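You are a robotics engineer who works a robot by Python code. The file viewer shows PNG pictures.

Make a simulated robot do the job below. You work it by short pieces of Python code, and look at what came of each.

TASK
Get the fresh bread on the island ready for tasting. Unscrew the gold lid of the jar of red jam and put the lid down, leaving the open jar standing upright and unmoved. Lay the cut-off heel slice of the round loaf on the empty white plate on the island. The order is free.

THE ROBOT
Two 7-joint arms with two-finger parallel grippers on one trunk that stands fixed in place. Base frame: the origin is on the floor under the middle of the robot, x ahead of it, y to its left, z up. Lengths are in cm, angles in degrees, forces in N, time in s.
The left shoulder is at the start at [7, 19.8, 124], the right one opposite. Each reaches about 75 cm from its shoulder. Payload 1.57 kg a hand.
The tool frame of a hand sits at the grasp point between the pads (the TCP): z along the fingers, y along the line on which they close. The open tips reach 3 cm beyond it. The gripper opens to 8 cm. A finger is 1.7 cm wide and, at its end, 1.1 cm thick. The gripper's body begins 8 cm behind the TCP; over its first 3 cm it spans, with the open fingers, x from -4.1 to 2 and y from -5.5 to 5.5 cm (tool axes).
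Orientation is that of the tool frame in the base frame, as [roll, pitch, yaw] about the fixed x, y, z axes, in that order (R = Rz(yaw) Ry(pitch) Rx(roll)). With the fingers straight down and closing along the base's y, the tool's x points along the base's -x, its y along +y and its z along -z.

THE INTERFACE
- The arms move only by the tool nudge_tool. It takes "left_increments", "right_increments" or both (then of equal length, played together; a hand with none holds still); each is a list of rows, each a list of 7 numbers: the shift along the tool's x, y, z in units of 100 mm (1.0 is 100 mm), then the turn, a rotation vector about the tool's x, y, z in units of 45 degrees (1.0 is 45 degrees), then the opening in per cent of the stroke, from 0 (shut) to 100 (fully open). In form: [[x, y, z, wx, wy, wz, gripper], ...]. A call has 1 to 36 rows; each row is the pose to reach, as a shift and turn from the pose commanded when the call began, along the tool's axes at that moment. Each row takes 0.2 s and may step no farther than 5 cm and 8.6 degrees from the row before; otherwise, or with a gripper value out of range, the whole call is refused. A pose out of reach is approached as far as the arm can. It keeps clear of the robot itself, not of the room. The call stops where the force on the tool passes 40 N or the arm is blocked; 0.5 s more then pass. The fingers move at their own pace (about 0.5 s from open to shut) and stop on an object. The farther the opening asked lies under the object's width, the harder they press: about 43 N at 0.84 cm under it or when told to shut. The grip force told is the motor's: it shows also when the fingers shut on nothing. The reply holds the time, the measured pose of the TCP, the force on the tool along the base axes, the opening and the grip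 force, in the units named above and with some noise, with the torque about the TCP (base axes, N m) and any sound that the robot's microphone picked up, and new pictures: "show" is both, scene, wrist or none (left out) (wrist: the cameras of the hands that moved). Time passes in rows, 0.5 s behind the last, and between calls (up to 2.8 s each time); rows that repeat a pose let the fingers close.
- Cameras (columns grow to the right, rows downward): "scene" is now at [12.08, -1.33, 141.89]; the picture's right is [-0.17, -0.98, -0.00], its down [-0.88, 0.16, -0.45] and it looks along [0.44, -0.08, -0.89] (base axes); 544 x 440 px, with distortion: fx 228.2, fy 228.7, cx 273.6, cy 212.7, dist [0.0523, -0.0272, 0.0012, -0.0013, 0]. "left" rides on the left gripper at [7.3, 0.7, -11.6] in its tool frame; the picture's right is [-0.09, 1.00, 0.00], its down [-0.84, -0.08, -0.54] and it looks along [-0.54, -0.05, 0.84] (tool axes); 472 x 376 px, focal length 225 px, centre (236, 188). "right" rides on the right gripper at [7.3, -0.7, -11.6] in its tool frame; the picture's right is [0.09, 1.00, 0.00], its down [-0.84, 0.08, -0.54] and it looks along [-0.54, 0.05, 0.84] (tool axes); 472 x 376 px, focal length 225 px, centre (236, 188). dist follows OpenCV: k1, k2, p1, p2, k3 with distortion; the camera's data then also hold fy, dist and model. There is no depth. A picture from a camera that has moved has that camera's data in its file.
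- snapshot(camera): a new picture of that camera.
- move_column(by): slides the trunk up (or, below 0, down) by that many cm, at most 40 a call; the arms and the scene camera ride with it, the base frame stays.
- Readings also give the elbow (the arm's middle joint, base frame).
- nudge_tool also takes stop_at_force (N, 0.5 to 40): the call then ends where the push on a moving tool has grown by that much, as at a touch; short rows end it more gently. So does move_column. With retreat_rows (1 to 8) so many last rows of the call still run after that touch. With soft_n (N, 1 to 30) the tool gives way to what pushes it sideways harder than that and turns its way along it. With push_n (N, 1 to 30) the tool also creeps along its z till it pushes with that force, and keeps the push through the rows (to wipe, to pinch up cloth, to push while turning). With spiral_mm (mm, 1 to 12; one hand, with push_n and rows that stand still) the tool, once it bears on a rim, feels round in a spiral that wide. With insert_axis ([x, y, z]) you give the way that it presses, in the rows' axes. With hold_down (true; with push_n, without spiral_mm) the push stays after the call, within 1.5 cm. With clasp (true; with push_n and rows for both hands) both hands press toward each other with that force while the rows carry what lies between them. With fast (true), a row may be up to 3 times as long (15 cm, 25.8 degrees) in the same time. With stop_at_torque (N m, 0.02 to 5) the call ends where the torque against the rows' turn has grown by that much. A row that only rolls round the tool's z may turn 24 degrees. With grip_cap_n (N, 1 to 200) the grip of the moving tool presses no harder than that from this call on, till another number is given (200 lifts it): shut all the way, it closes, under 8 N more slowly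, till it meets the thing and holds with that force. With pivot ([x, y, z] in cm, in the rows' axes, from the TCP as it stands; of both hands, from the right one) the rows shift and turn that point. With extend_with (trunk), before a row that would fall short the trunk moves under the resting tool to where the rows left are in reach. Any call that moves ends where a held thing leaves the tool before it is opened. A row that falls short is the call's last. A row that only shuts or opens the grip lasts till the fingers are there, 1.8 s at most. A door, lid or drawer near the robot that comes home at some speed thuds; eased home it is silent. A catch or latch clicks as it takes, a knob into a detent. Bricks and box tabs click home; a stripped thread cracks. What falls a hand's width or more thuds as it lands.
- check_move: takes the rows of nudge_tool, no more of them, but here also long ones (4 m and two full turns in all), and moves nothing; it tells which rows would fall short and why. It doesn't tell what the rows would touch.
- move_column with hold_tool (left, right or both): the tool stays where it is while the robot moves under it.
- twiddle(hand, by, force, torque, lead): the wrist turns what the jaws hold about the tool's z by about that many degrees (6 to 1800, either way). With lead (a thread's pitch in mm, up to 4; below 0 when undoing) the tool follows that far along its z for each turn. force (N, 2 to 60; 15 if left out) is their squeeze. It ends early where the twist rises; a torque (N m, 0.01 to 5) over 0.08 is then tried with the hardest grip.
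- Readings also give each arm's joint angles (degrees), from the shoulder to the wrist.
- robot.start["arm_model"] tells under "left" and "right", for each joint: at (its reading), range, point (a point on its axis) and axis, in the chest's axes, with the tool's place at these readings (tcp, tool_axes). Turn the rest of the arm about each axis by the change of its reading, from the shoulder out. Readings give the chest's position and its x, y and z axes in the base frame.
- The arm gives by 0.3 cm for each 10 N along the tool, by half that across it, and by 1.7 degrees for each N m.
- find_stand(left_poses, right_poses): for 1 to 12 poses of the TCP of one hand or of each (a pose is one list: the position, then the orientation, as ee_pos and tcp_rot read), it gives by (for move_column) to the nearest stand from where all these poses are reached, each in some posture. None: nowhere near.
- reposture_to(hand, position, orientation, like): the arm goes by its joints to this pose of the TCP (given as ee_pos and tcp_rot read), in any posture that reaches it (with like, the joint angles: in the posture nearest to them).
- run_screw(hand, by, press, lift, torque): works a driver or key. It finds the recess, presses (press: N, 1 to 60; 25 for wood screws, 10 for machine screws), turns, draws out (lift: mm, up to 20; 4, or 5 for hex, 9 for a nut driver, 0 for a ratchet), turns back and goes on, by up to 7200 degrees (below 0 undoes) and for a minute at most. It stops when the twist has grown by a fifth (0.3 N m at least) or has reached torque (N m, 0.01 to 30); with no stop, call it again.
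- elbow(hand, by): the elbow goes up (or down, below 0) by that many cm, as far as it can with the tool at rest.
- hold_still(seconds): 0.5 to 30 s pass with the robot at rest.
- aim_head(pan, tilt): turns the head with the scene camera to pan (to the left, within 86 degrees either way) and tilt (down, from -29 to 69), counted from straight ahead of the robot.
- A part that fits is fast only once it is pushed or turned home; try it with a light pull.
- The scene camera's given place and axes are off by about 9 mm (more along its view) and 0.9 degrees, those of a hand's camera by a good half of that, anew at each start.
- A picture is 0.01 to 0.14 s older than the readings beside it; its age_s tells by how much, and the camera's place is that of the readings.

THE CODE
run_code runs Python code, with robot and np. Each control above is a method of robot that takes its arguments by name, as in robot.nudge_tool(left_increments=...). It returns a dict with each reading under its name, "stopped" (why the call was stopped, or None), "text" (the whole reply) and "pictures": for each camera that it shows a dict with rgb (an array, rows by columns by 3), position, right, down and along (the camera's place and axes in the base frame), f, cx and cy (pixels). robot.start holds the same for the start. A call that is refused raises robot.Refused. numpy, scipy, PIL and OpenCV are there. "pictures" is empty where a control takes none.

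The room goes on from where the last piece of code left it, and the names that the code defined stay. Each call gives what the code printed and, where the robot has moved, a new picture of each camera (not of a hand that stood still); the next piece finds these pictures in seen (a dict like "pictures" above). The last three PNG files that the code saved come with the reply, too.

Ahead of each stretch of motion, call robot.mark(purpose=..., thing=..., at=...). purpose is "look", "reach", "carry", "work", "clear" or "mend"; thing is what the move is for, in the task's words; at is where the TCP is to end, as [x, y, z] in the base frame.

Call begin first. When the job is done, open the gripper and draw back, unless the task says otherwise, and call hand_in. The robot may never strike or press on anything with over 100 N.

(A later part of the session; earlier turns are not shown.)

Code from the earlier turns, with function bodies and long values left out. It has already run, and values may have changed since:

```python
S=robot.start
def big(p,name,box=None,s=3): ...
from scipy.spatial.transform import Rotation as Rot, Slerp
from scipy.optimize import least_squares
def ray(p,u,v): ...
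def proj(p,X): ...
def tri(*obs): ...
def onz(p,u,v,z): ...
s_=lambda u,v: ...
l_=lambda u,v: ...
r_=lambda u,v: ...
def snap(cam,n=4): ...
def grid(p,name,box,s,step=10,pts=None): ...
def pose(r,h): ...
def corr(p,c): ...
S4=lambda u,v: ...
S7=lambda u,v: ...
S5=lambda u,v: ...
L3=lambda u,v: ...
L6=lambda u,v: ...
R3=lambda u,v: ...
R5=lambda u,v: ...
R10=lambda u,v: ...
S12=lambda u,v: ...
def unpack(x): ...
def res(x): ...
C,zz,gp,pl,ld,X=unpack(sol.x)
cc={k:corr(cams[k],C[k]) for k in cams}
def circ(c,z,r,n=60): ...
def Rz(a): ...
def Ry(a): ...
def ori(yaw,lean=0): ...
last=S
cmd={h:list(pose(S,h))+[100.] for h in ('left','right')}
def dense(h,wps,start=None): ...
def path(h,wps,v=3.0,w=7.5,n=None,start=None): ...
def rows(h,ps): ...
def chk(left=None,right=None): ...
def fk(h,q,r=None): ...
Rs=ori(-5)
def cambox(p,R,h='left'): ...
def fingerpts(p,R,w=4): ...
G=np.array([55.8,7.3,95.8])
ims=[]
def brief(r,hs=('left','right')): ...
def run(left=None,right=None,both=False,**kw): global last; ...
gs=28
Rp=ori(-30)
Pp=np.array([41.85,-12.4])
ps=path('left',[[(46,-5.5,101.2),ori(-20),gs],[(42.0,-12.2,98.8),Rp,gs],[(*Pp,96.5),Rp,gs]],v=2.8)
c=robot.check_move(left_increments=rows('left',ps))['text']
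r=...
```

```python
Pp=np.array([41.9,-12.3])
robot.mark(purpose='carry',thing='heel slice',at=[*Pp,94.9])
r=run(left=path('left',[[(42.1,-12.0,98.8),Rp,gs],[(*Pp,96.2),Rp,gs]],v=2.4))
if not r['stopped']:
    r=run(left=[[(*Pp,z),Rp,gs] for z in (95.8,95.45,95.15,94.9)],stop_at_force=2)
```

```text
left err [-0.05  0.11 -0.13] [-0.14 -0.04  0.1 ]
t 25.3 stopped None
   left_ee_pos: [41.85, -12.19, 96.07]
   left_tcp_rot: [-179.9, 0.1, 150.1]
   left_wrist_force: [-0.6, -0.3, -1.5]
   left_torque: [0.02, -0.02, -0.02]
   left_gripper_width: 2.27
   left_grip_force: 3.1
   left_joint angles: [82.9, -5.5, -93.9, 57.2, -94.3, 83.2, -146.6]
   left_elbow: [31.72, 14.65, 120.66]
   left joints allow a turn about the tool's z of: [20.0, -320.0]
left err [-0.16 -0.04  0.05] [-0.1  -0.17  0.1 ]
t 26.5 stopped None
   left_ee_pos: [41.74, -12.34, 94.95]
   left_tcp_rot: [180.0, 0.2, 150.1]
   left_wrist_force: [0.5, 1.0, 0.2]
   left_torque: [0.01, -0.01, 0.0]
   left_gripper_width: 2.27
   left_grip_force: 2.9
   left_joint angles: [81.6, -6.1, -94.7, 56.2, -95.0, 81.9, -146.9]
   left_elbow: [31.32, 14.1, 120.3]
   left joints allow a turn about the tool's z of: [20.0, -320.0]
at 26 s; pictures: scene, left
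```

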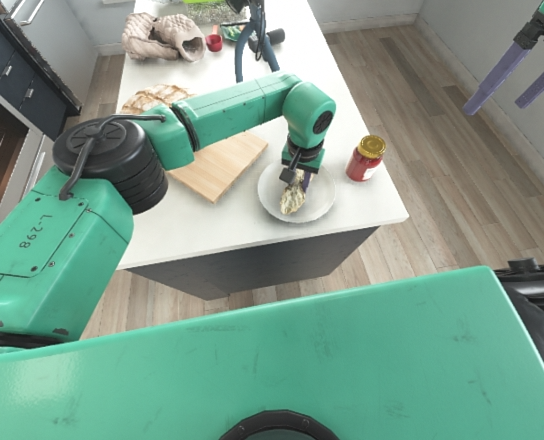

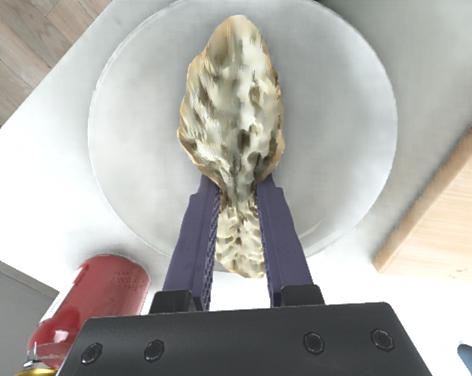

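```python
J=np.array([45.05,-30.08])
Rj=ori(-43,62);Jg=np.array([*J,95.4])-1.0*Rj[:,2]
Lp=[[(*Pp,94.9),Rp,g] for g in (50,72,85)]+path('left',[[(41.7,-12.5,99.3),Rp,92],[(39.3,-17.5,103),ori(-36,28),100],[Jg-10.5*Rj[:,2],ori(-42,55),100],[Jg-7.5*Rj[:,2],Rj,100]],v=2.5,w=6,start=[np.array([*Pp,94.9]),Rp,85])
Y0=-115
Rp_=path('right',[[(41,-35.5,117),ori(Y0/2),100],[(*J,110),ori(Y0),100]],n=len(Lp))
print(len(Lp))
for p,R,g in Lp:
    p=np.array(p);f=fingerpts(p,R);cam=p+R@np.array([9.6,.7,-13])
    print(p,'finger-jar',round(np.linalg.norm(f[:,:2]-J,axis=1).min(),1),'tipz',f[:,2].min().round(1),'cam',cam)
chk(left=Lp,right=Rp_)
chk(left=Lp+[[Jg-4*Rj[:,2],Rj,100],[Jg,Rj,100],[Jg,Rj,100]],right=Rp_+[Rp_[-1],Rp_[-1],[(*J,103),ori(Y0),100]])
```

```text
17
[ 41.9 -12.3  94.9] finger-jar 13.7 tipz 91.9 cam [ 33.94  -6.89 107.9 ]
[ 41.9 -12.3  94.9] finger-jar 13.7 tipz 91.9 cam [ 33.94  -6.89 107.9 ]
[ 41.9 -12.3  94.9] finger-jar 13.7 tipz 91.9 cam [ 33.94  -6.89 107.9 ]
[ 41.88 -12.31  96.15] finger-jar 13.7 tipz 93.2 cam [ 33.92  -6.91 109.15]
[ 41.77 -12.43  98.61] finger-jar 13.7 tipz 95.6 cam [ 33.8   -7.02 111.61]
[ 41.51 -12.8  100.19] finger-jar 13.3 tipz 97.1 cam [ 32.85  -6.75 112.44]
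[ 41.05 -13.64 101.27] finger-jar 12.6 tipz 98.1 cam [ 31.54  -6.76 112.4 ]
[ 40.46 -14.83 102.16] finger-jar 11.7 tipz 99.0 cam [ 30.21  -7.16 112.04]
[ 39.86 -16.13 102.75] finger-jar 10.8 tipz 99.6 cam [ 29.    -7.73 111.3 ]
[ 39.34 -17.39 103.  ] finger-jar 10.1 tipz 99.9 cam [ 28.    -8.32 110.11]
[ 38.9  -18.51 102.89] finger-jar 9.5 tipz 99.9 cam [ 27.25  -8.79 108.51]
[ 38.42 -19.67 102.54] finger-jar 9.1 tipz 99.6 cam [ 26.62  -9.38 106.62]
[ 37.99 -20.89 102.  ] finger-jar 8.7 tipz 99.2 cam [ 26.16 -10.13 104.46]
[ 37.7  -22.14 101.35] finger-jar 8.4 tipz 98.8 cam [ 25.99 -11.02 102.21]
[ 37.75 -23.5  100.59] finger-jar 7.9 tipz 98.2 cam [ 26.26 -12.14  99.78]
[ 38.96 -24.53  99.76] finger-jar 6.5 tipz 97.5 cam [ 27.65 -13.12  97.85]
[ 39.56 -24.96  99.39] finger-jar 6.0 tipz 97.2 cam [ 28.35 -13.55  97.02]
every row is in reach
every row is in reach
at 26 s; pictures: scene
```

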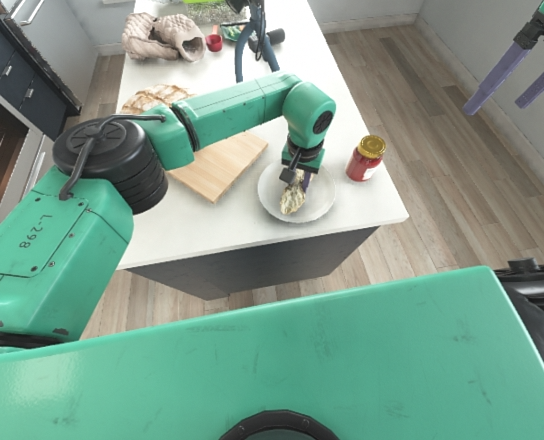

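```python
robot.mark(purpose='clear',thing='heel slice',at=[41.7,-12.5,99.6])
r=run(left=[[(*Pp,94.9),Rp,50],[(*Pp,95.0),Rp,75],[(*Pp,95.5),Rp,88],[(41.85,-12.35,97.3),Rp,92],[(41.7,-12.5,99.6),Rp,96]])
robot.mark(purpose='reach',thing='jar of red jam',at=list(Jg))
Lp=path('left',[[(39.3,-17.5,103),ori(-36,28),100],[Jg-10.5*Rj[:,2],ori(-42,55),100],[Jg-7.5*Rj[:,2],Rj,100]],n=16)
Rp_=path('right',[[(41,-35.5,117),ori(Y0/2),100],[(*J,110),ori(Y0),100]],n=16)
r=run(left=Lp,right=Rp_,grip_cap_n=200)
```

```text
left err [-0.01  0.06 -0.09] [ 0.05  0.09 -0.  ]
t 28.3 stopped None
   left_ee_pos: [41.69, -12.44, 99.51]
   left_tcp_rot: [180.0, -0.1, 150.0]
   left_wrist_force: [0.5, 1.4, 0.3]
   left_torque: [0.01, 0.0, 0.03]
   left_gripper_width: 7.66
   left_grip_force: 0.0
   left_joint angles: [86.4, -5.5, -91.8, 58.1, -92.3, 86.9, -146.1]
   left_elbow: [31.54, 14.62, 122.36]
   left joints allow a turn about the tool's z of: [20.0, -320.0]
left err [-0.06 -0.22 -0.15] [-0.03  0.03  0.01]
right err [ 0.08  0.09 -0.07] [-0.19  0.31 -0.  ]
t 32.0 stopped None
   left_ee_pos: [39.5, -25.18, 99.24]
   left_tcp_rot: [-179.9, 62.0, 137.1]
   left_wrist_force: [0.0, 0.5, -1.0]
   left_torque: [-0.01, 0.0, -0.01]
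   left_gripper_width: 7.95
   left_grip_force: 0.2
   left_joint angles: [85.2, -8.2, -104.4, 93.5, -161.1, 57.5, -91.5]
   left_elbow: [31.32, 13.64, 121.18]
   right_ee_pos: [45.13, -29.99, 109.93]
   right_tcp_rot: [-179.8, 0.3, 65.0]
   right_wrist_force: [0.1, 0.5, 0.5]
   right_torque: [0.0, 0.02, 0.01]
   right_gripper_width: 8.02
   right_grip_force: 0.1
   right_joint angles: [-25.9, 134.7, 23.0, 108.0, 125.9, -70.3, 145.8]
   right_elbow: [17.03, -36.81, 139.22]
   left joints allow a turn about the tool's z of: [70.0, -270.0]
   right joints allow a turn about the tool's z of: [30.0, -320.0]
at 32 s; pictures: scene, right, left
```

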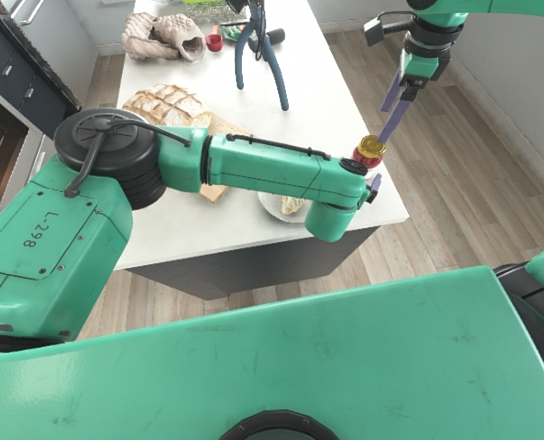

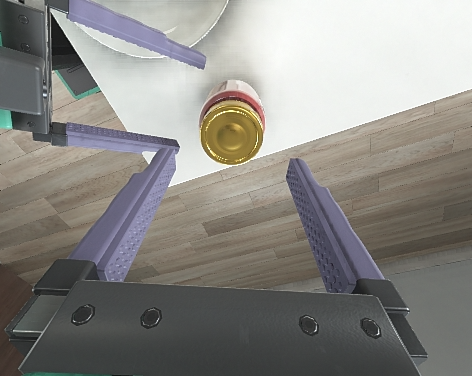

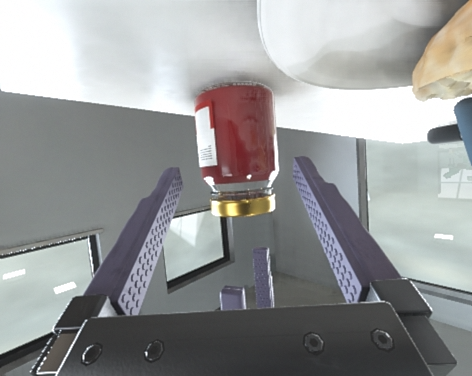

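```python
l3=corr(snap('left',3),C['l']);r3=corr(snap('right',3),C['r']);st3=last
def jar(J): return np.vstack([circ(J,101.55,2.88),circ(J,100.0,2.9),circ(J,98,3.5),circ(J,91.2,3.5)])
def tips(r,h):
    p,R=pose(r,h);w=r[h+'_gripper_width']/2
    return np.array([p+R@np.array([x,y,3]) for x in np.linspace(-.72,.72,5) for y in (-w,w)])
pts=np.vstack([jar(J),tips(last,'left'),tips(last,'right')])
grid(l3,'a.png',(160,60,320,300),5,pts=pts)
grid(r3,'b.png',(160,45,310,190),7,pts=pts)
```

```text
at 32 s; pictures: a.png, b.png
```

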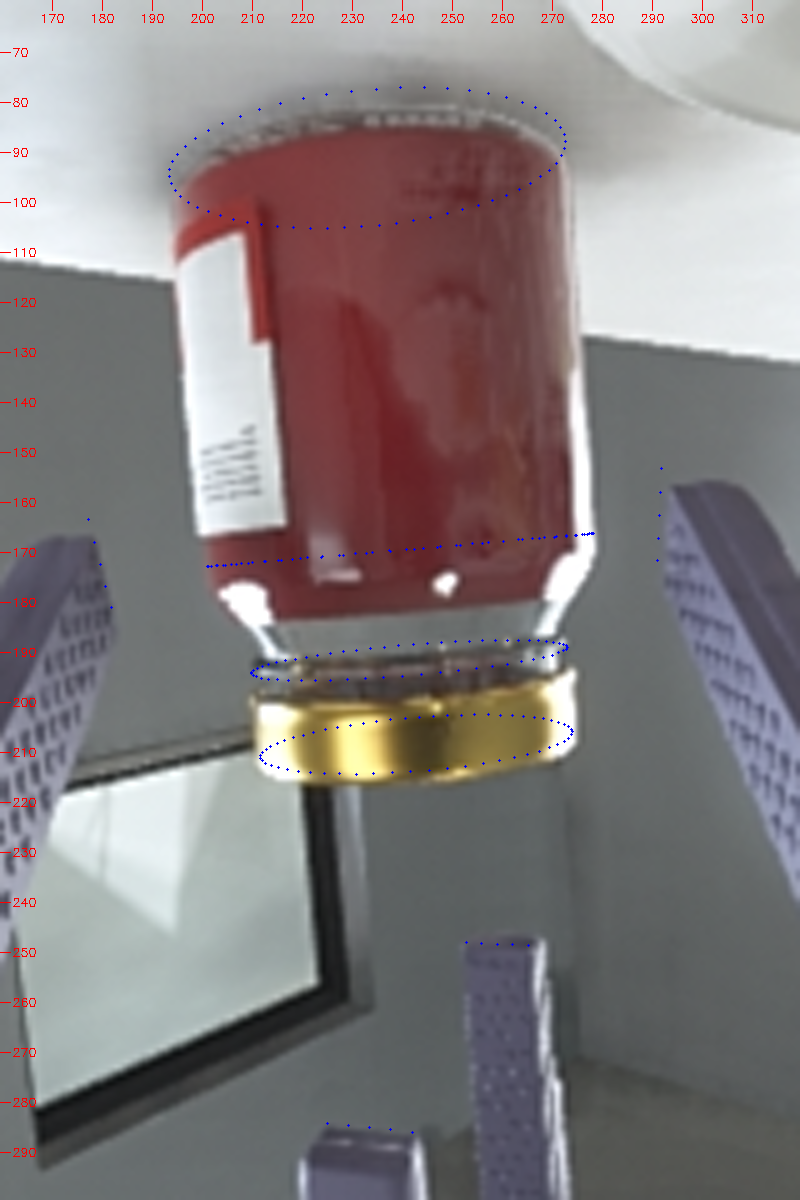

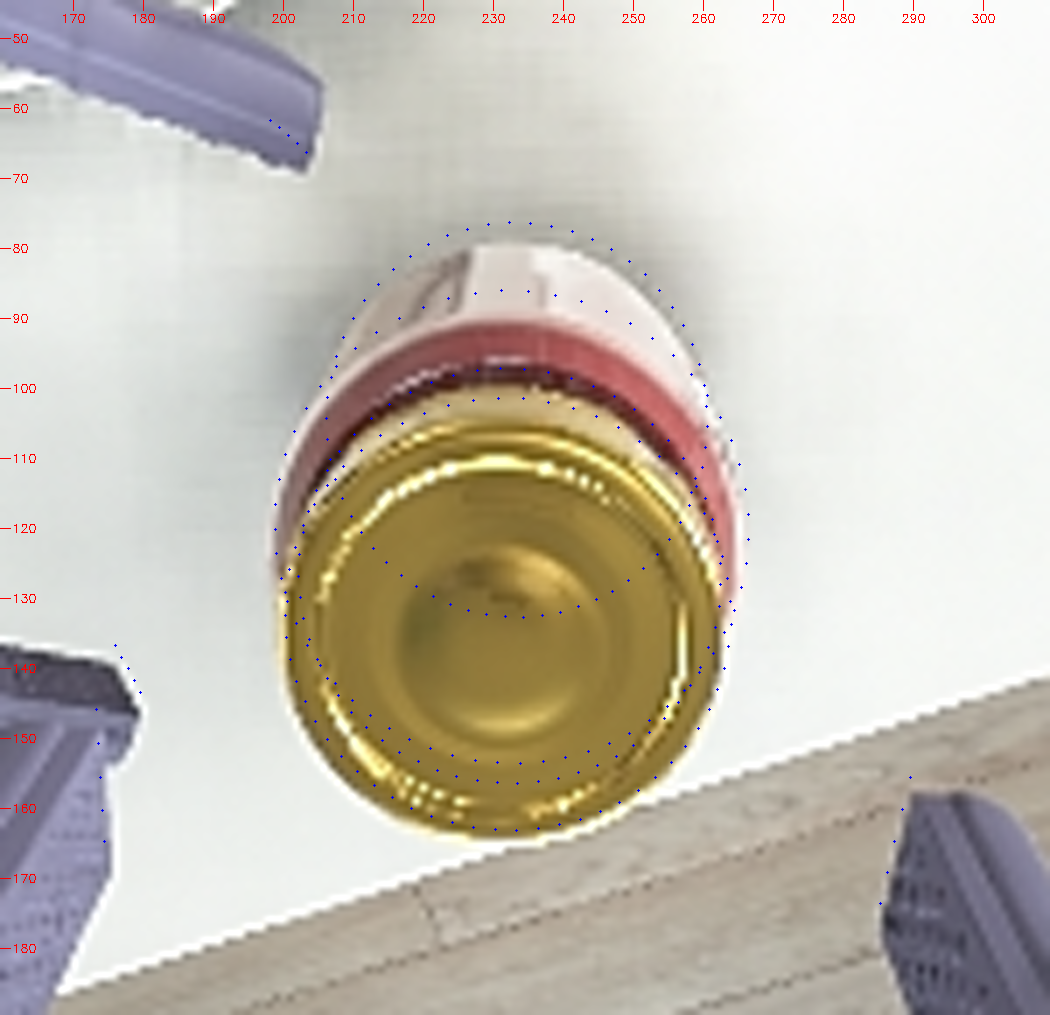

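```python
def intool(p,r,h):
    t,R=pose(r,h);return R.T@(p['position']-t),R.T@np.stack([p['right'],p['down'],p['along']],1)
for h,a,b in (('left',cc['l'],l3),('right',cc['r'],r3)):
    A=intool(a,S,h);B=intool(b,st3,h);print(h,A[0],B[0],np.degrees(Rot.from_matrix(A[1].T@B[1]).as_rotvec()))
    print(proj(a,tips(S,h))[[0,1,8,9]].ravel(),proj(b,tips(st3,h))[[0,1,8,9]].ravel())
print(C)
```

```text
left [  7.56   0.64 -10.99] [  7.38   0.7  -11.2 ] [-0.06  0.08 -0.01]
[182.39 184.86 293.23 175.49 177.77 167.36 294.11 157.09] [181.77 180.98 290.95 171.7  177.16 163.38 291.73 153.21]
right [  7.22  -0.35 -11.29] [  7.03  -0.34 -11.38] [ 0.16  0.22 -0.1 ]
[175.34 167.19 285.94 175.62 174.06 148.49 290.24 157.79] [174.47 164.78 285.23 173.52 173.23 145.88 289.55 155.55]
{'s': array([-0.31,  0.27, -0.52, -0.29, -0.04, -0.07]), 'l': array([-0.07, -0.45,  0.33,  0.22, -0.  ,  0.29]), 'r': array([ 0.24, -0.05,  0.41, -0.31, -0.09,  0.22])}
at 32 s; pictures: none, as the robot has not moved
```

```python
MT={'left':intool(cc['l'],S,'left'),'right':intool(cc['r'],S,'right')}
def own(p,r,h):
    t,R=pose(r,h);q=dict(p);q['position']=t+R@MT[h][0];q['right'],q['down'],q['along']=(R@MT[h][1]).T;return q
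l3o=own(l3,st3,'left');r3o=own(r3,st3,'right')
def fitcirc(P):
    s=least_squares(lambda c:np.linalg.norm(P[:,:2]-c[:2],axis=1)-c[2],[45,-30,3]);return s.x,s.fun
Q=lambda u,v:(u/7+160-.5,v/7+45-.5)
outer=[(281,650),(300,730),(360,802),(430,835),(500,842),(580,827),(660,778),(712,700),(724,635),(500,415),(380,455),(620,452)]
ring=[(497,461),(400,488),(323,590),(600,492),(683,640),(662,725),(560,807),(370,765),(335,712),(440,805)]
for z in (101.3,101.6,101.9):
    print(z,fitcirc(np.array([onz(r3o,*Q(*a),z) for a in outer])),fitcirc(np.array([onz(r3o,*Q(*a),z) for a in ring]))[0])
# left camera: bearings of the jar's sides and the lid's sides
A=lambda u,v:(u/5+160-.5,v/5+60-.5)
for nm,a,b in (('body',(174,290),(576,255)),('body',(198,530),(594,500)),('lidbot',(252,697),(578,668)),('lidtop',(258,765),(577,740))):
    o,d1=ray(l3o,*A(*a));_,d2=ray(l3o,*A(*b))
    a1,a2=np.arctan2(d1[1],d1[0]),np.arctan2(d2[1],d2[0]);D=np.linalg.norm(J-o[:2]);am=(a1+a2)/2
    print(nm,o[:2]+D*np.array([np.cos(am),np.sin(am)]),'r',D*np.sin(abs(a2-a1)/2),'z',o[2]+D*np.cos((a2-a1)/2)*d1[2]/np.hypot(*d1[:2]),o[2]+D*np.cos((a2-a1)/2)*d2[2]/np.hypot(*d2[:2]))
tp=tips(st3,'right')
for uv,X in (((500,940),tp[1::2].mean(0)),((368,1130),tp[0::2].mean(0)),((500,940),tp[0::2].mean(0)),((368,1130),tp[1::2].mean(0))):
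    o,d=ray(l3o,*A(*uv));Y=o+d*np.linalg.norm((X-o)[:2])/np.hypot(*d[:2]);print(X,Y-X)
```

```text
101.3 (array([ 44.82, -30.16,   2.91]), array([-0.04,  0.04,  0.07,  0.03, -0.04, -0.06, -0.03,  0.02,  0.04,  0.03, -0.06,  0.01])) [ 44.81 -30.2    2.42]
101.6 (array([ 44.86, -30.06,   2.87]), array([-0.04,  0.04,  0.07,  0.03, -0.04, -0.06, -0.03,  0.02,  0.04,  0.03, -0.06,  0.01])) [ 44.86 -30.1    2.38]
101.9 (array([ 44.91, -29.96,   2.83]), array([-0.04,  0.04,  0.07,  0.03, -0.04, -0.06, -0.03,  0.02,  0.03,  0.02, -0.06,  0.01])) [ 44.91 -29.99   2.35]
body [ 44.97 -30.17] r 3.56108213099519 z 92.86698595056578 92.8942186095746
body [ 44.97 -30.16] r 3.5644010413163483 z 97.05106871599766 97.12672716180708
lidbot [ 45.04 -30.09] r 2.9857374709959266 z 100.1266893034902 100.09155127525166
lidtop [ 45.   -30.14] r 2.9351166368861534 z 101.37899068277189 101.3999159886738
[ 48.75 -31.69 106.92] [-0.02 -0.02 -0.42]
[ 41.48 -28.31 106.94] [-0.07 -0.07 -0.31]
[ 41.48 -28.31 106.94] [ 1.53  1.55 -3.16]
[ 48.75 -31.69 106.92] [-2.34 -2.36  3.71]
at 32 s; pictures: none, as the robot has not moved
```

```python
JL=np.array([45.02,-30.1]);JR=np.array([44.88,-30.08])
Jg=np.array([*JL,95.4])-1.0*Rj[:,2]
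robot.mark(purpose='reach',thing='jar of red jam and its gold lid',at=[*JR,103.5])
r=run(left=path('left',[[Jg,Rj,100]],n=6),right=path('right',[[(*JR,103.6),ori(Y0),100]],n=6),stop_at_force=4)
l4=own(snap('left',2),r,'left');r4=own(snap('right',2),r,'right');st4=r
def jar(J,dz=0): return np.vstack([circ(J,101.4+dz,2.9),circ(J,100.1+dz,2.97),circ(J,97.5+dz,3.55),circ(J,91.4+dz,3.55)])
grid(l4,'a.png',(130,60,350,330),4,pts=np.vstack([jar(JL),tips(r,'left'),tips(r,'right')]))
grid(r4,'b.png',(140,70,320,230),6,pts=np.vstack([jar(JR,.3),tips(r,'left'),tips(r,'right')]))
```

```text
left err [-0.17  0.04  0.02] [-0.03  0.03  0.01]
right err [0.01 0.   0.23] [-0.14  0.18  0.1 ]
t 36.1 stopped None
   left_ee_pos: [44.2, -29.46, 95.89]
   left_tcp_rot: [-179.9, 62.0, 137.1]
   left_wrist_force: [-0.5, 0.3, -1.0]
   left_torque: [-0.05, -0.02, 0.03]
   left_gripper_width: 7.95
   left_grip_force: 0.0
   left_joint angles: [79.0, -18.5, -106.3, 67.6, -160.9, 43.7, -96.3]
   left_elbow: [29.51, 9.57, 118.85]
   right_ee_pos: [44.89, -30.08, 103.83]
   right_tcp_rot: [-179.9, 0.2, 65.1]
   right_wrist_force: [-0.5, 0.6, 0.0]
   right_torque: [0.0, 0.01, 0.0]
   right_gripper_width: 8.02
   right_grip_force: 0.0
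   right_joint angles: [-32.2, 134.2, 19.5, 111.6, 120.0, -60.4, 148.6]
   right_elbow: [18.8, -37.0, 138.08]
   left joints allow a turn about the tool's z of: [30.0, -270.0]
   right joints allow a turn about the tool's z of: [30.0, -320.0]
at 36 s; pictures: scene, right, left, a.png, b.png
```

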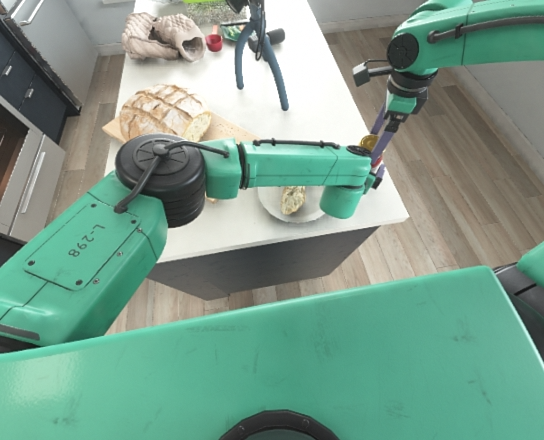

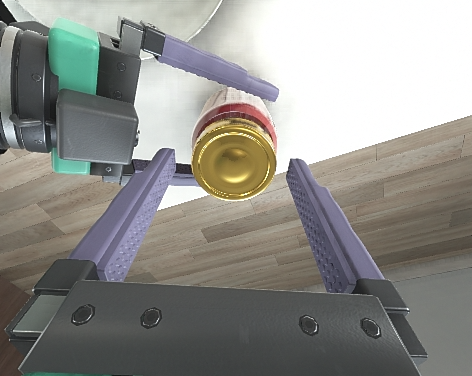

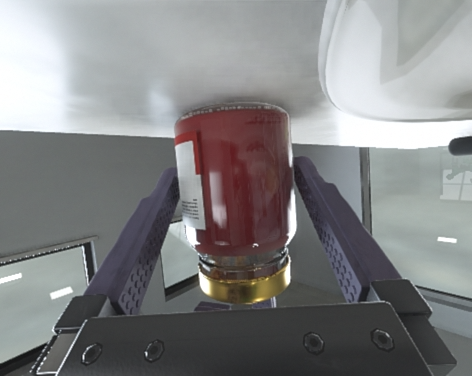

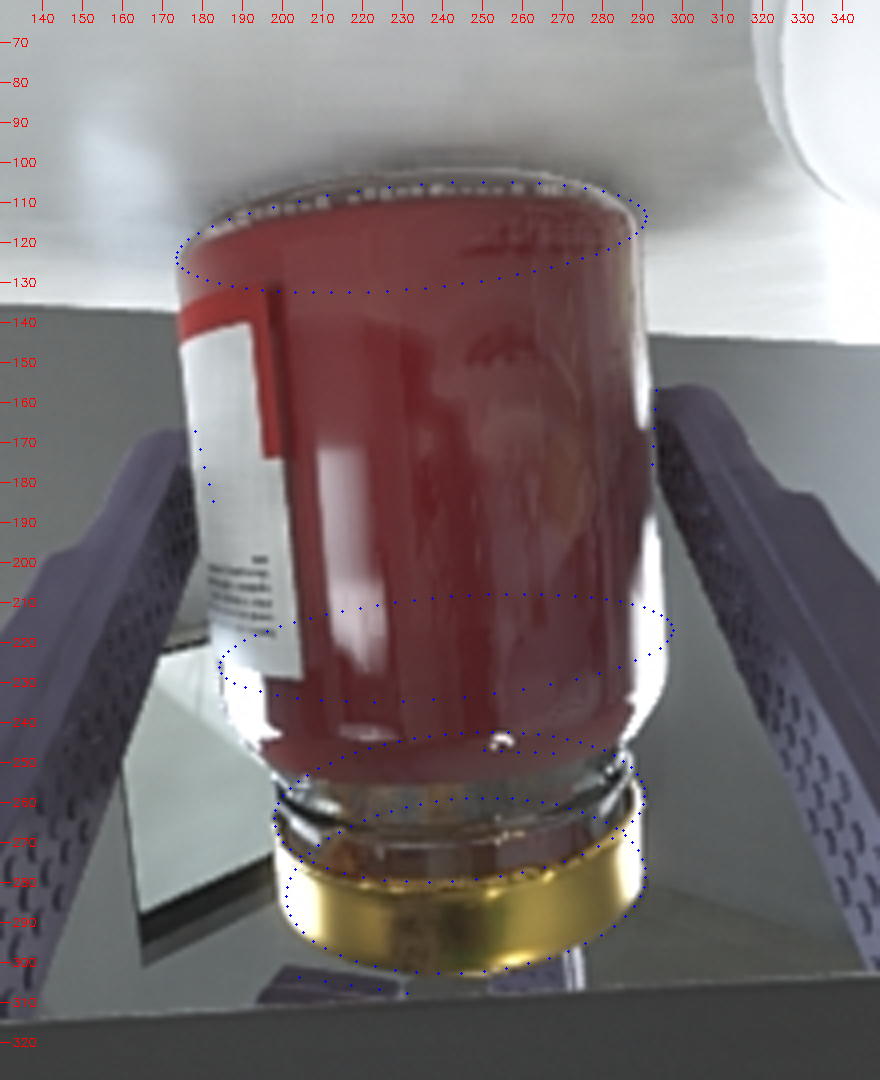

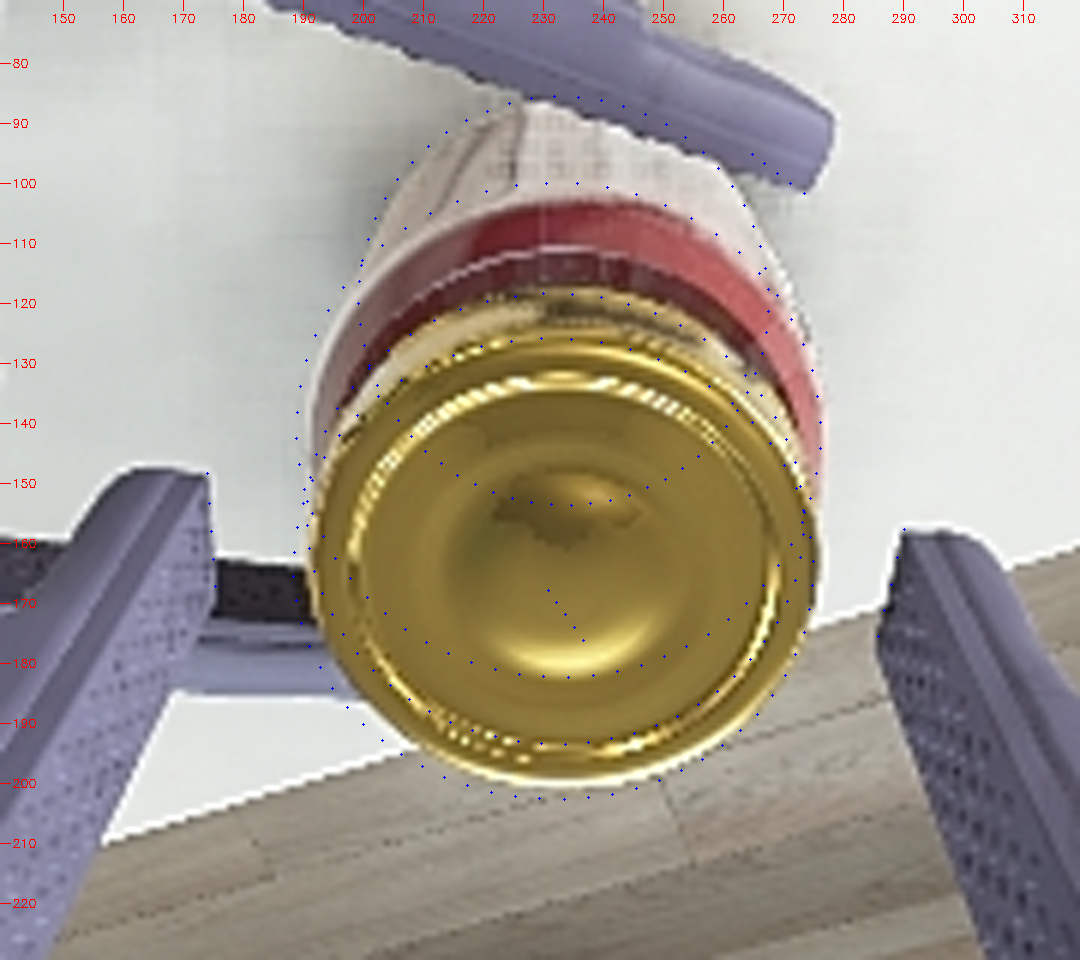

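```python
Q=lambda u,v:(u/6+140-.5,v/6+70-.5)
outer=[(306,570),(325,660),(400,745),(480,781),(560,789),(650,774),(750,715),(805,640),(822,565),(560,335),(430,368),(700,372)]
for z in (101.2,101.5,101.8): print(z,fitcirc(np.array([onz(r4,*Q(*a),z) for a in outer]))[0])
for uv in ((138,125),(133,160)): print('box',np.linalg.norm(onz(r4,*uv,103.3)[:2]-JR))
JR=np.array([44.96,-30.08])
robot.mark(purpose='reach',thing='jar of red jam and its gold lid',at=[*JR,103.25])
r=run(left=[[Jg,Rj,g] for g in (92,86,70)],right=[[(*JR,z),ori(Y0),g] for z,g in ((103.4,94),(103.25,88),(103.2,84))])
l5=own(snap('left',2),r,'left');r5=own(snap('right',2),r,'right');st5=r
grid(l5,'a.png',(130,60,350,330),4,pts=np.vstack([jar(JL),tips(r,'left'),tips(r,'right')]))
grid(r5,'b.png',(140,70,320,230),6,pts=np.vstack([jar(r['right_ee_pos'],.05),tips(r,'right')]))
```

```text
101.2 [ 44.88 -30.27   2.97]
101.5 [ 44.94 -30.12   2.9 ]
101.8 [ 45.   -29.98   2.84]
box 6.008996031090018
box 5.863299384013437
left err [-0.2   0.05  0.01] [0.1  0.18 0.21]
right err [-0.02  0.24  0.16] [-0.08 -0.18  0.  ]
t 37.3 stopped None
   left_ee_pos: [44.17, -29.45, 95.88]
   left_tcp_rot: [-179.9, 61.8, 137.3]
   left_wrist_force: [-1.3, 1.4, -0.2]
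   left_torque: [0.02, -0.02, 0.01]
   left_gripper_width: 6.94
   left_grip_force: 42.4
   left_joint angles: [79.1, -18.7, -106.3, 67.4, -160.5, 43.8, -96.6]
   left_elbow: [29.14, 9.11, 118.67]
   right_ee_pos: [44.94, -29.84, 103.36]
   right_tcp_rot: [179.8, 0.0, 65.0]
   right_wrist_force: [0.0, 0.2, 0.1]
   right_torque: [-0.01, 0.03, 0.03]
   right_gripper_width: 6.7
   right_grip_force: 0.1
   right_joint angles: [-32.6, 134.1, 19.1, 112.1, 119.3, -59.3, 149.1]
   right_elbow: [19.07, -37.35, 137.69]
   left joints allow a turn about the tool's z of: [30.0, -270.0]
   right joints allow a turn about the tool's z of: [30.0, -320.0]
at 37 s; pictures: scene, right, left, a.png, b.png
```

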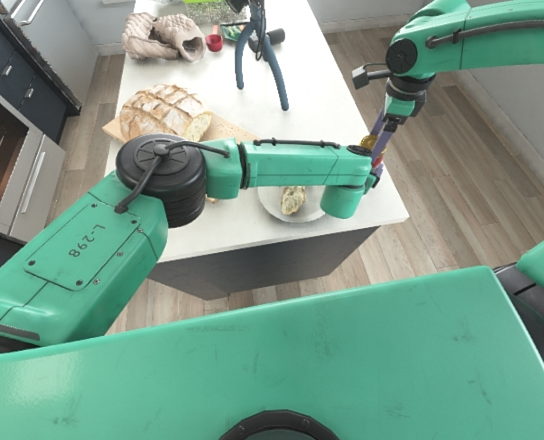

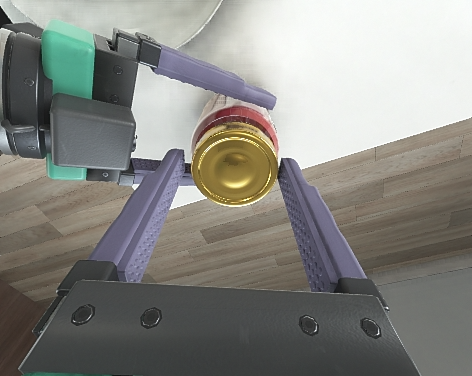

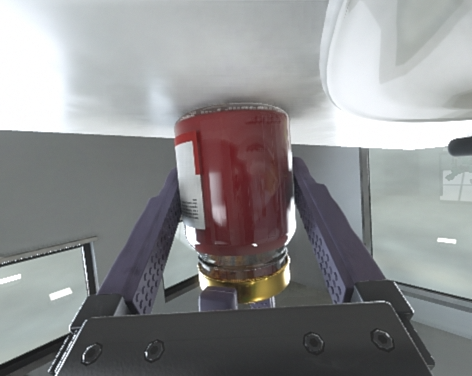

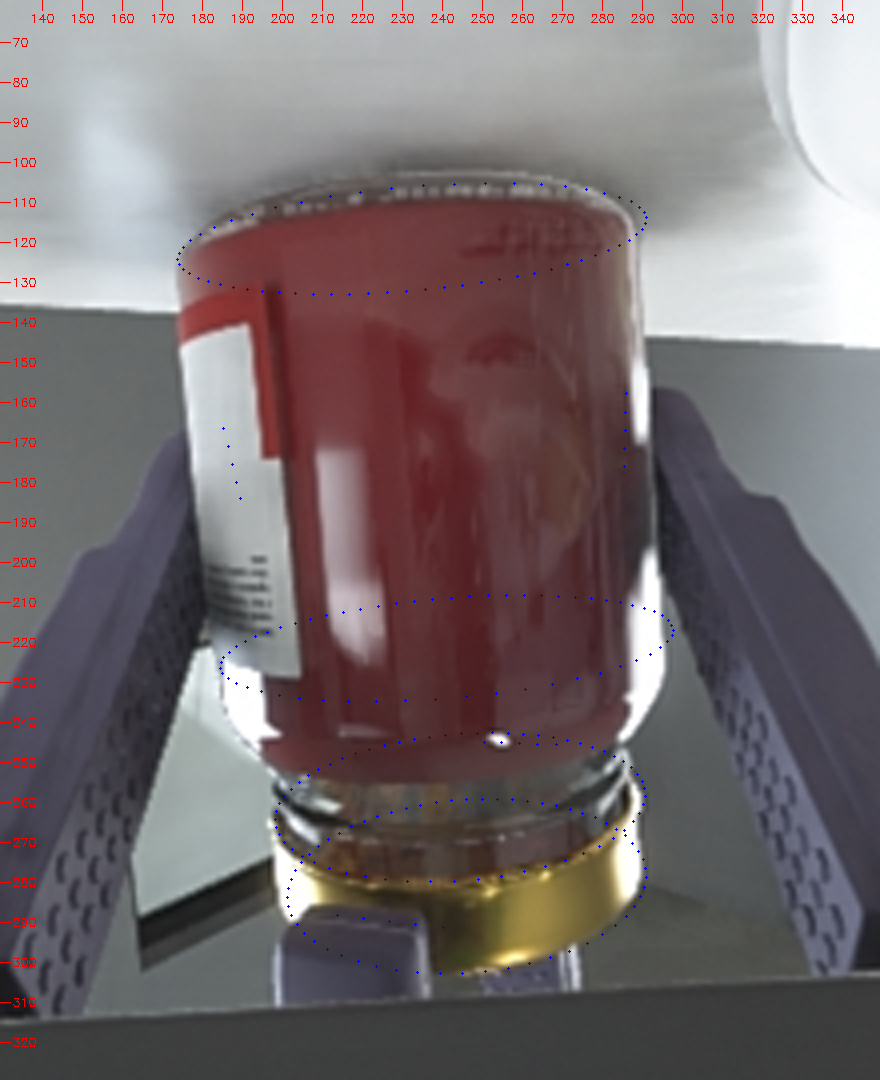

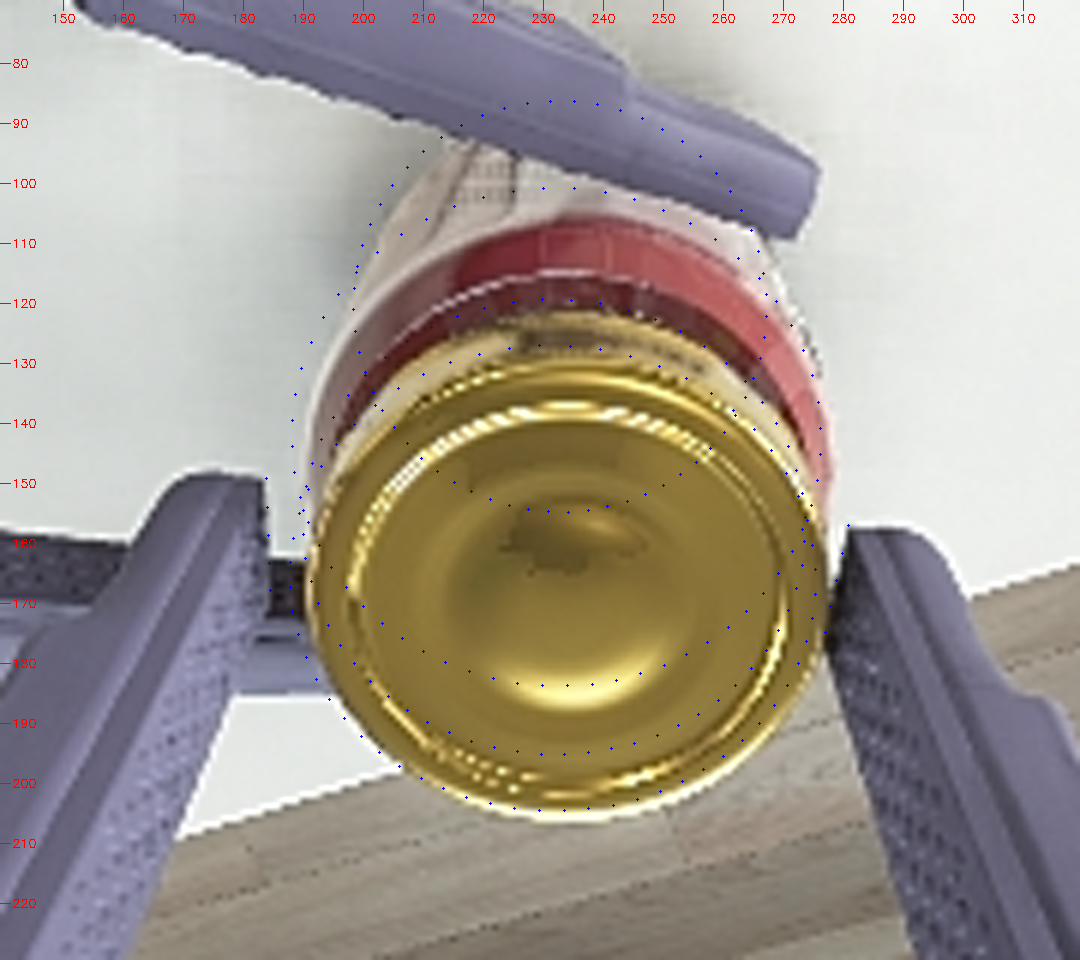

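```python
JRc=np.array([44.97,-30.22]);Z0=103.2
robot.mark(purpose='reach',thing='gold lid',at=[*JRc,Z0])
r=run(right=[[(*JRc,Z0),ori(Y0),80],[(*JRc,Z0),ori(Y0),50]],both=True)
r6=own(snap('right',2),r,'right')
grid(r6,'b.png',(140,70,320,230),5,pts=np.vstack([jar(r['right_ee_pos'],.05),tips(r,'right')]))
```

```text
right err [-0.04  0.05  0.21] [-0.18 -0.14 -0.1 ]
t 38.2 stopped None
   left_ee_pos: [44.35, -29.43, 95.81]
   left_tcp_rot: [-179.8, 61.8, 137.5]
   left_wrist_force: [-0.7, 2.7, -0.5]
   left_torque: [-0.01, 0.02, 0.01]
   left_gripper_width: 6.94
   left_grip_force: 42.2
   left_joint angles: [79.1, -18.7, -106.3, 67.5, -160.4, 43.8, -96.6]
   left_elbow: [29.22, 9.04, 118.94]
   right_ee_pos: [44.93, -30.17, 103.41]
   right_tcp_rot: [179.8, 0.1, 64.9]
   right_wrist_force: [1.6, -2.3, 0.1]
   right_torque: [-0.06, -0.02, -0.01]
   right_gripper_width: 5.98
   right_grip_force: 43.1
   right_joint angles: [-32.6, 133.9, 19.1, 111.8, 119.3, -59.5, 148.8]
   right_elbow: [18.93, -37.29, 137.75]
   right joints allow a turn about the tool's z of: [30.0, -320.0]
at 38 s; pictures: scene, right, b.png
```

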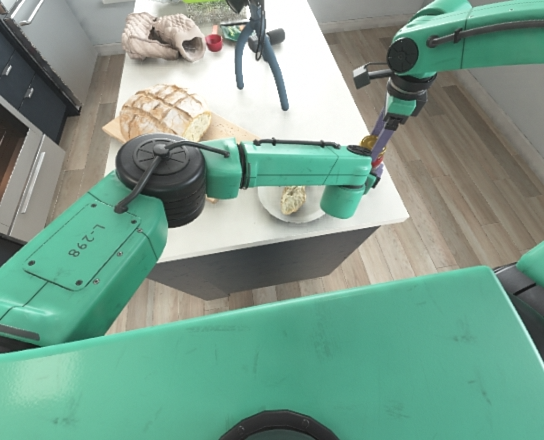

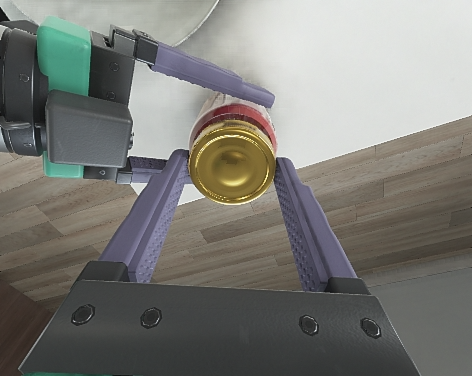

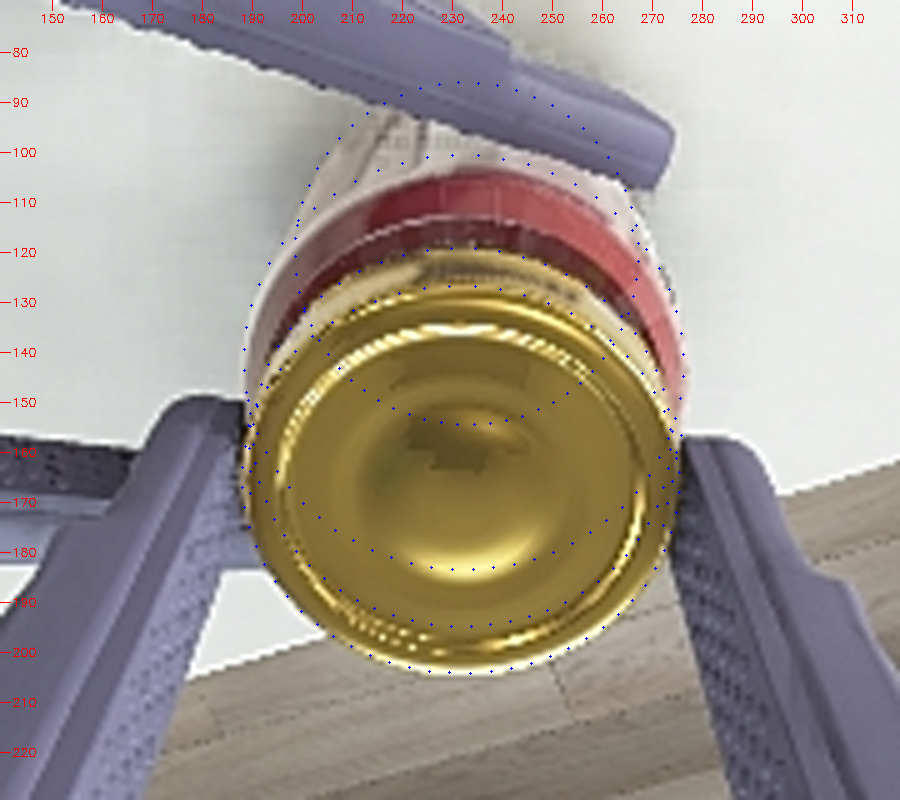

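```python
robot.mark(purpose='work',thing='gold lid',at=[*JRc,Z0+.3])
pitch=.35
tw=lambda a:[(*JRc,Z0+pitch*a/360),ori(Y0+a),50]
r=run(right=[tw(a) for a in (3,7,12,18,25,33,41,49,57)],both=True)
big(snap('left',1),'a.png',(130,60,350,330),3)
```

```text
right err [-0.07 -0.04  0.13] [-0.32 -0.43 -0.3 ]
t 40.4 stopped None
   left_ee_pos: [44.3, -29.41, 95.82]
   left_tcp_rot: [179.9, 62.0, 137.2]
   left_wrist_force: [-1.9, 2.2, 0.9]
   left_torque: [-0.12, -0.12, 0.07]
   left_gripper_width: 6.94
   left_grip_force: 41.5
   left_joint angles: [79.0, -18.5, -106.3, 68.1, -161.3, 44.2, -96.0]
   left_elbow: [29.26, 9.4, 118.67]
   right_ee_pos: [44.9, -30.26, 103.39]
   right_tcp_rot: [179.8, 0.5, 121.7]
   right_wrist_force: [3.2, -2.9, 0.0]
   right_torque: [-0.08, -0.14, 0.0]
   right_gripper_width: 5.98
   right_grip_force: 42.2
   right_joint angles: [-35.6, 127.1, 25.3, 112.8, 112.3, -64.9, 95.6]
   right_elbow: [18.57, -38.77, 135.7]
   right joints allow a turn about the tool's z of: [90.0, -270.0]
at 40 s; pictures: scene, right, a.png
```

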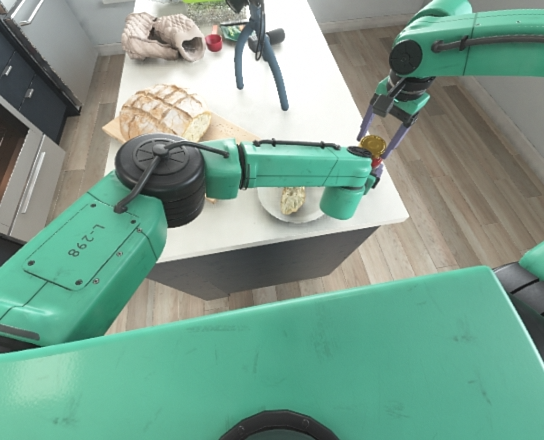

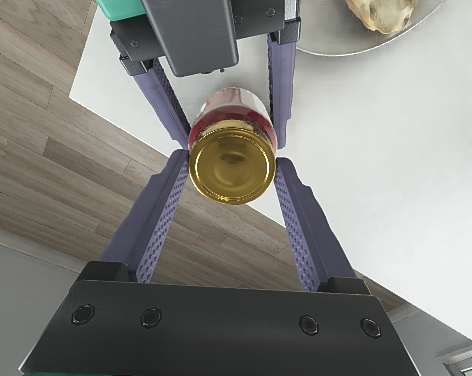

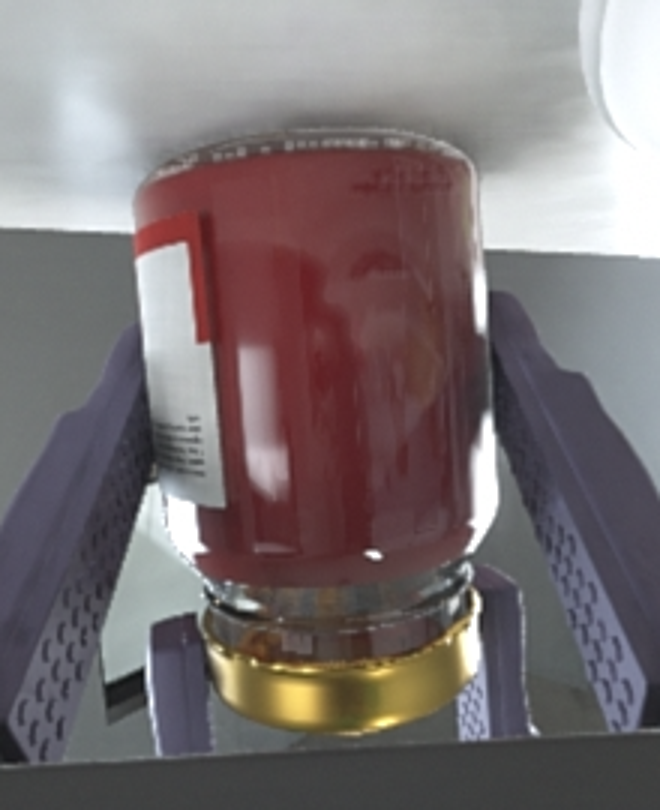

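```python
JRc=np.array([45.0,-30.25])
r=run(right=[tw(a) for a in np.linspace(57,315,32)[1:]],both=True)
big(snap('left',1),'a.png',(130,60,350,330),3)
```

```text
right err [-0.23  0.14  0.11] [-0.03  0.09  0.2 ]
t 47.0 stopped None
   left_ee_pos: [44.39, -29.44, 95.81]
   left_tcp_rot: [-179.7, 61.6, 137.4]
   left_wrist_force: [0.5, -1.9, 0.3]
   left_torque: [0.12, 0.15, -0.05]
   left_gripper_width: 6.94
   left_grip_force: 42.1
   left_joint angles: [79.1, -18.6, -106.3, 67.4, -160.2, 43.5, -96.7]
   left_elbow: [29.69, 9.39, 118.71]
   right_ee_pos: [44.77, -30.11, 103.62]
   right_tcp_rot: [180.0, 0.1, 20.2]
   right_wrist_force: [-0.3, 1.7, 0.5]
   right_torque: [0.02, 0.02, -0.01]
   right_gripper_width: 5.98
   right_grip_force: 43.0
   right_joint angles: [-48.1, 116.3, 43.0, 112.7, 103.0, -76.2, -160.0]
   right_elbow: [17.74, -41.31, 130.91]
   right joints allow a turn about the tool's z of: [340.0, -10.0]
at 47 s; pictures: scene, right, a.png
```

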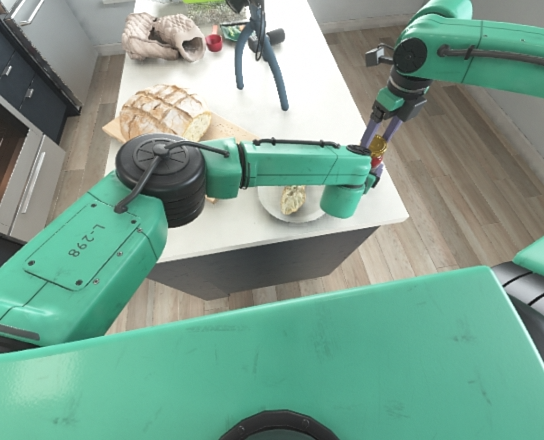

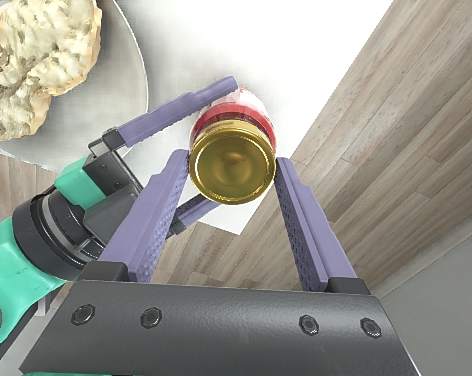

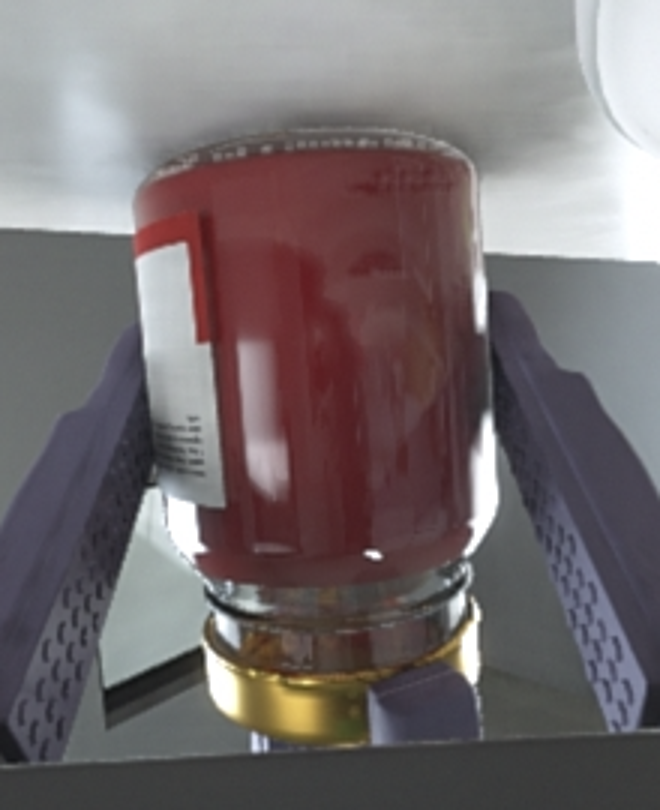

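```python
p,R,g=cmd['right']
robot.mark(purpose='work',thing='gold lid',at=list(p+[0,0,2.5]))
r=run(right=[[p+[0,0,d],R,g] for d in (.1,.2,.3,.45,.65,1.0,1.5,2.0)],both=True,stop_at_force=3)
big(snap('left',1),'a.png',(130,60,350,330),3)
```

```text
right err [-0.15  0.1   0.04] [-0.13  0.06  0.  ]
t 49.0 stopped None
   left_ee_pos: [44.38, -29.43, 95.81]
   left_tcp_rot: [-179.7, 61.8, 137.5]
   left_wrist_force: [0.7, -1.0, 1.4]
   left_torque: [0.04, 0.06, 0.02]
   left_gripper_width: 6.94
   left_grip_force: 42.4
   left_joint angles: [79.1, -18.6, -106.3, 67.5, -160.5, 43.7, -96.5]
   left_elbow: [29.51, 9.51, 119.0]
   right_ee_pos: [44.85, -30.15, 105.55]
   right_tcp_rot: [179.9, 0.1, 20.0]
   right_wrist_force: [0.7, 0.9, 0.2]
   right_torque: [0.02, -0.01, 0.03]
   right_gripper_width: 6.12
   right_grip_force: 0.0
   right_joint angles: [-45.7, 116.2, 44.0, 112.6, 104.8, -79.0, -160.2]
   right_elbow: [17.57, -41.51, 131.61]
   right joints allow a turn about the tool's z of: [340.0, -10.0]
at 49 s; pictures: scene, right, a.png
```

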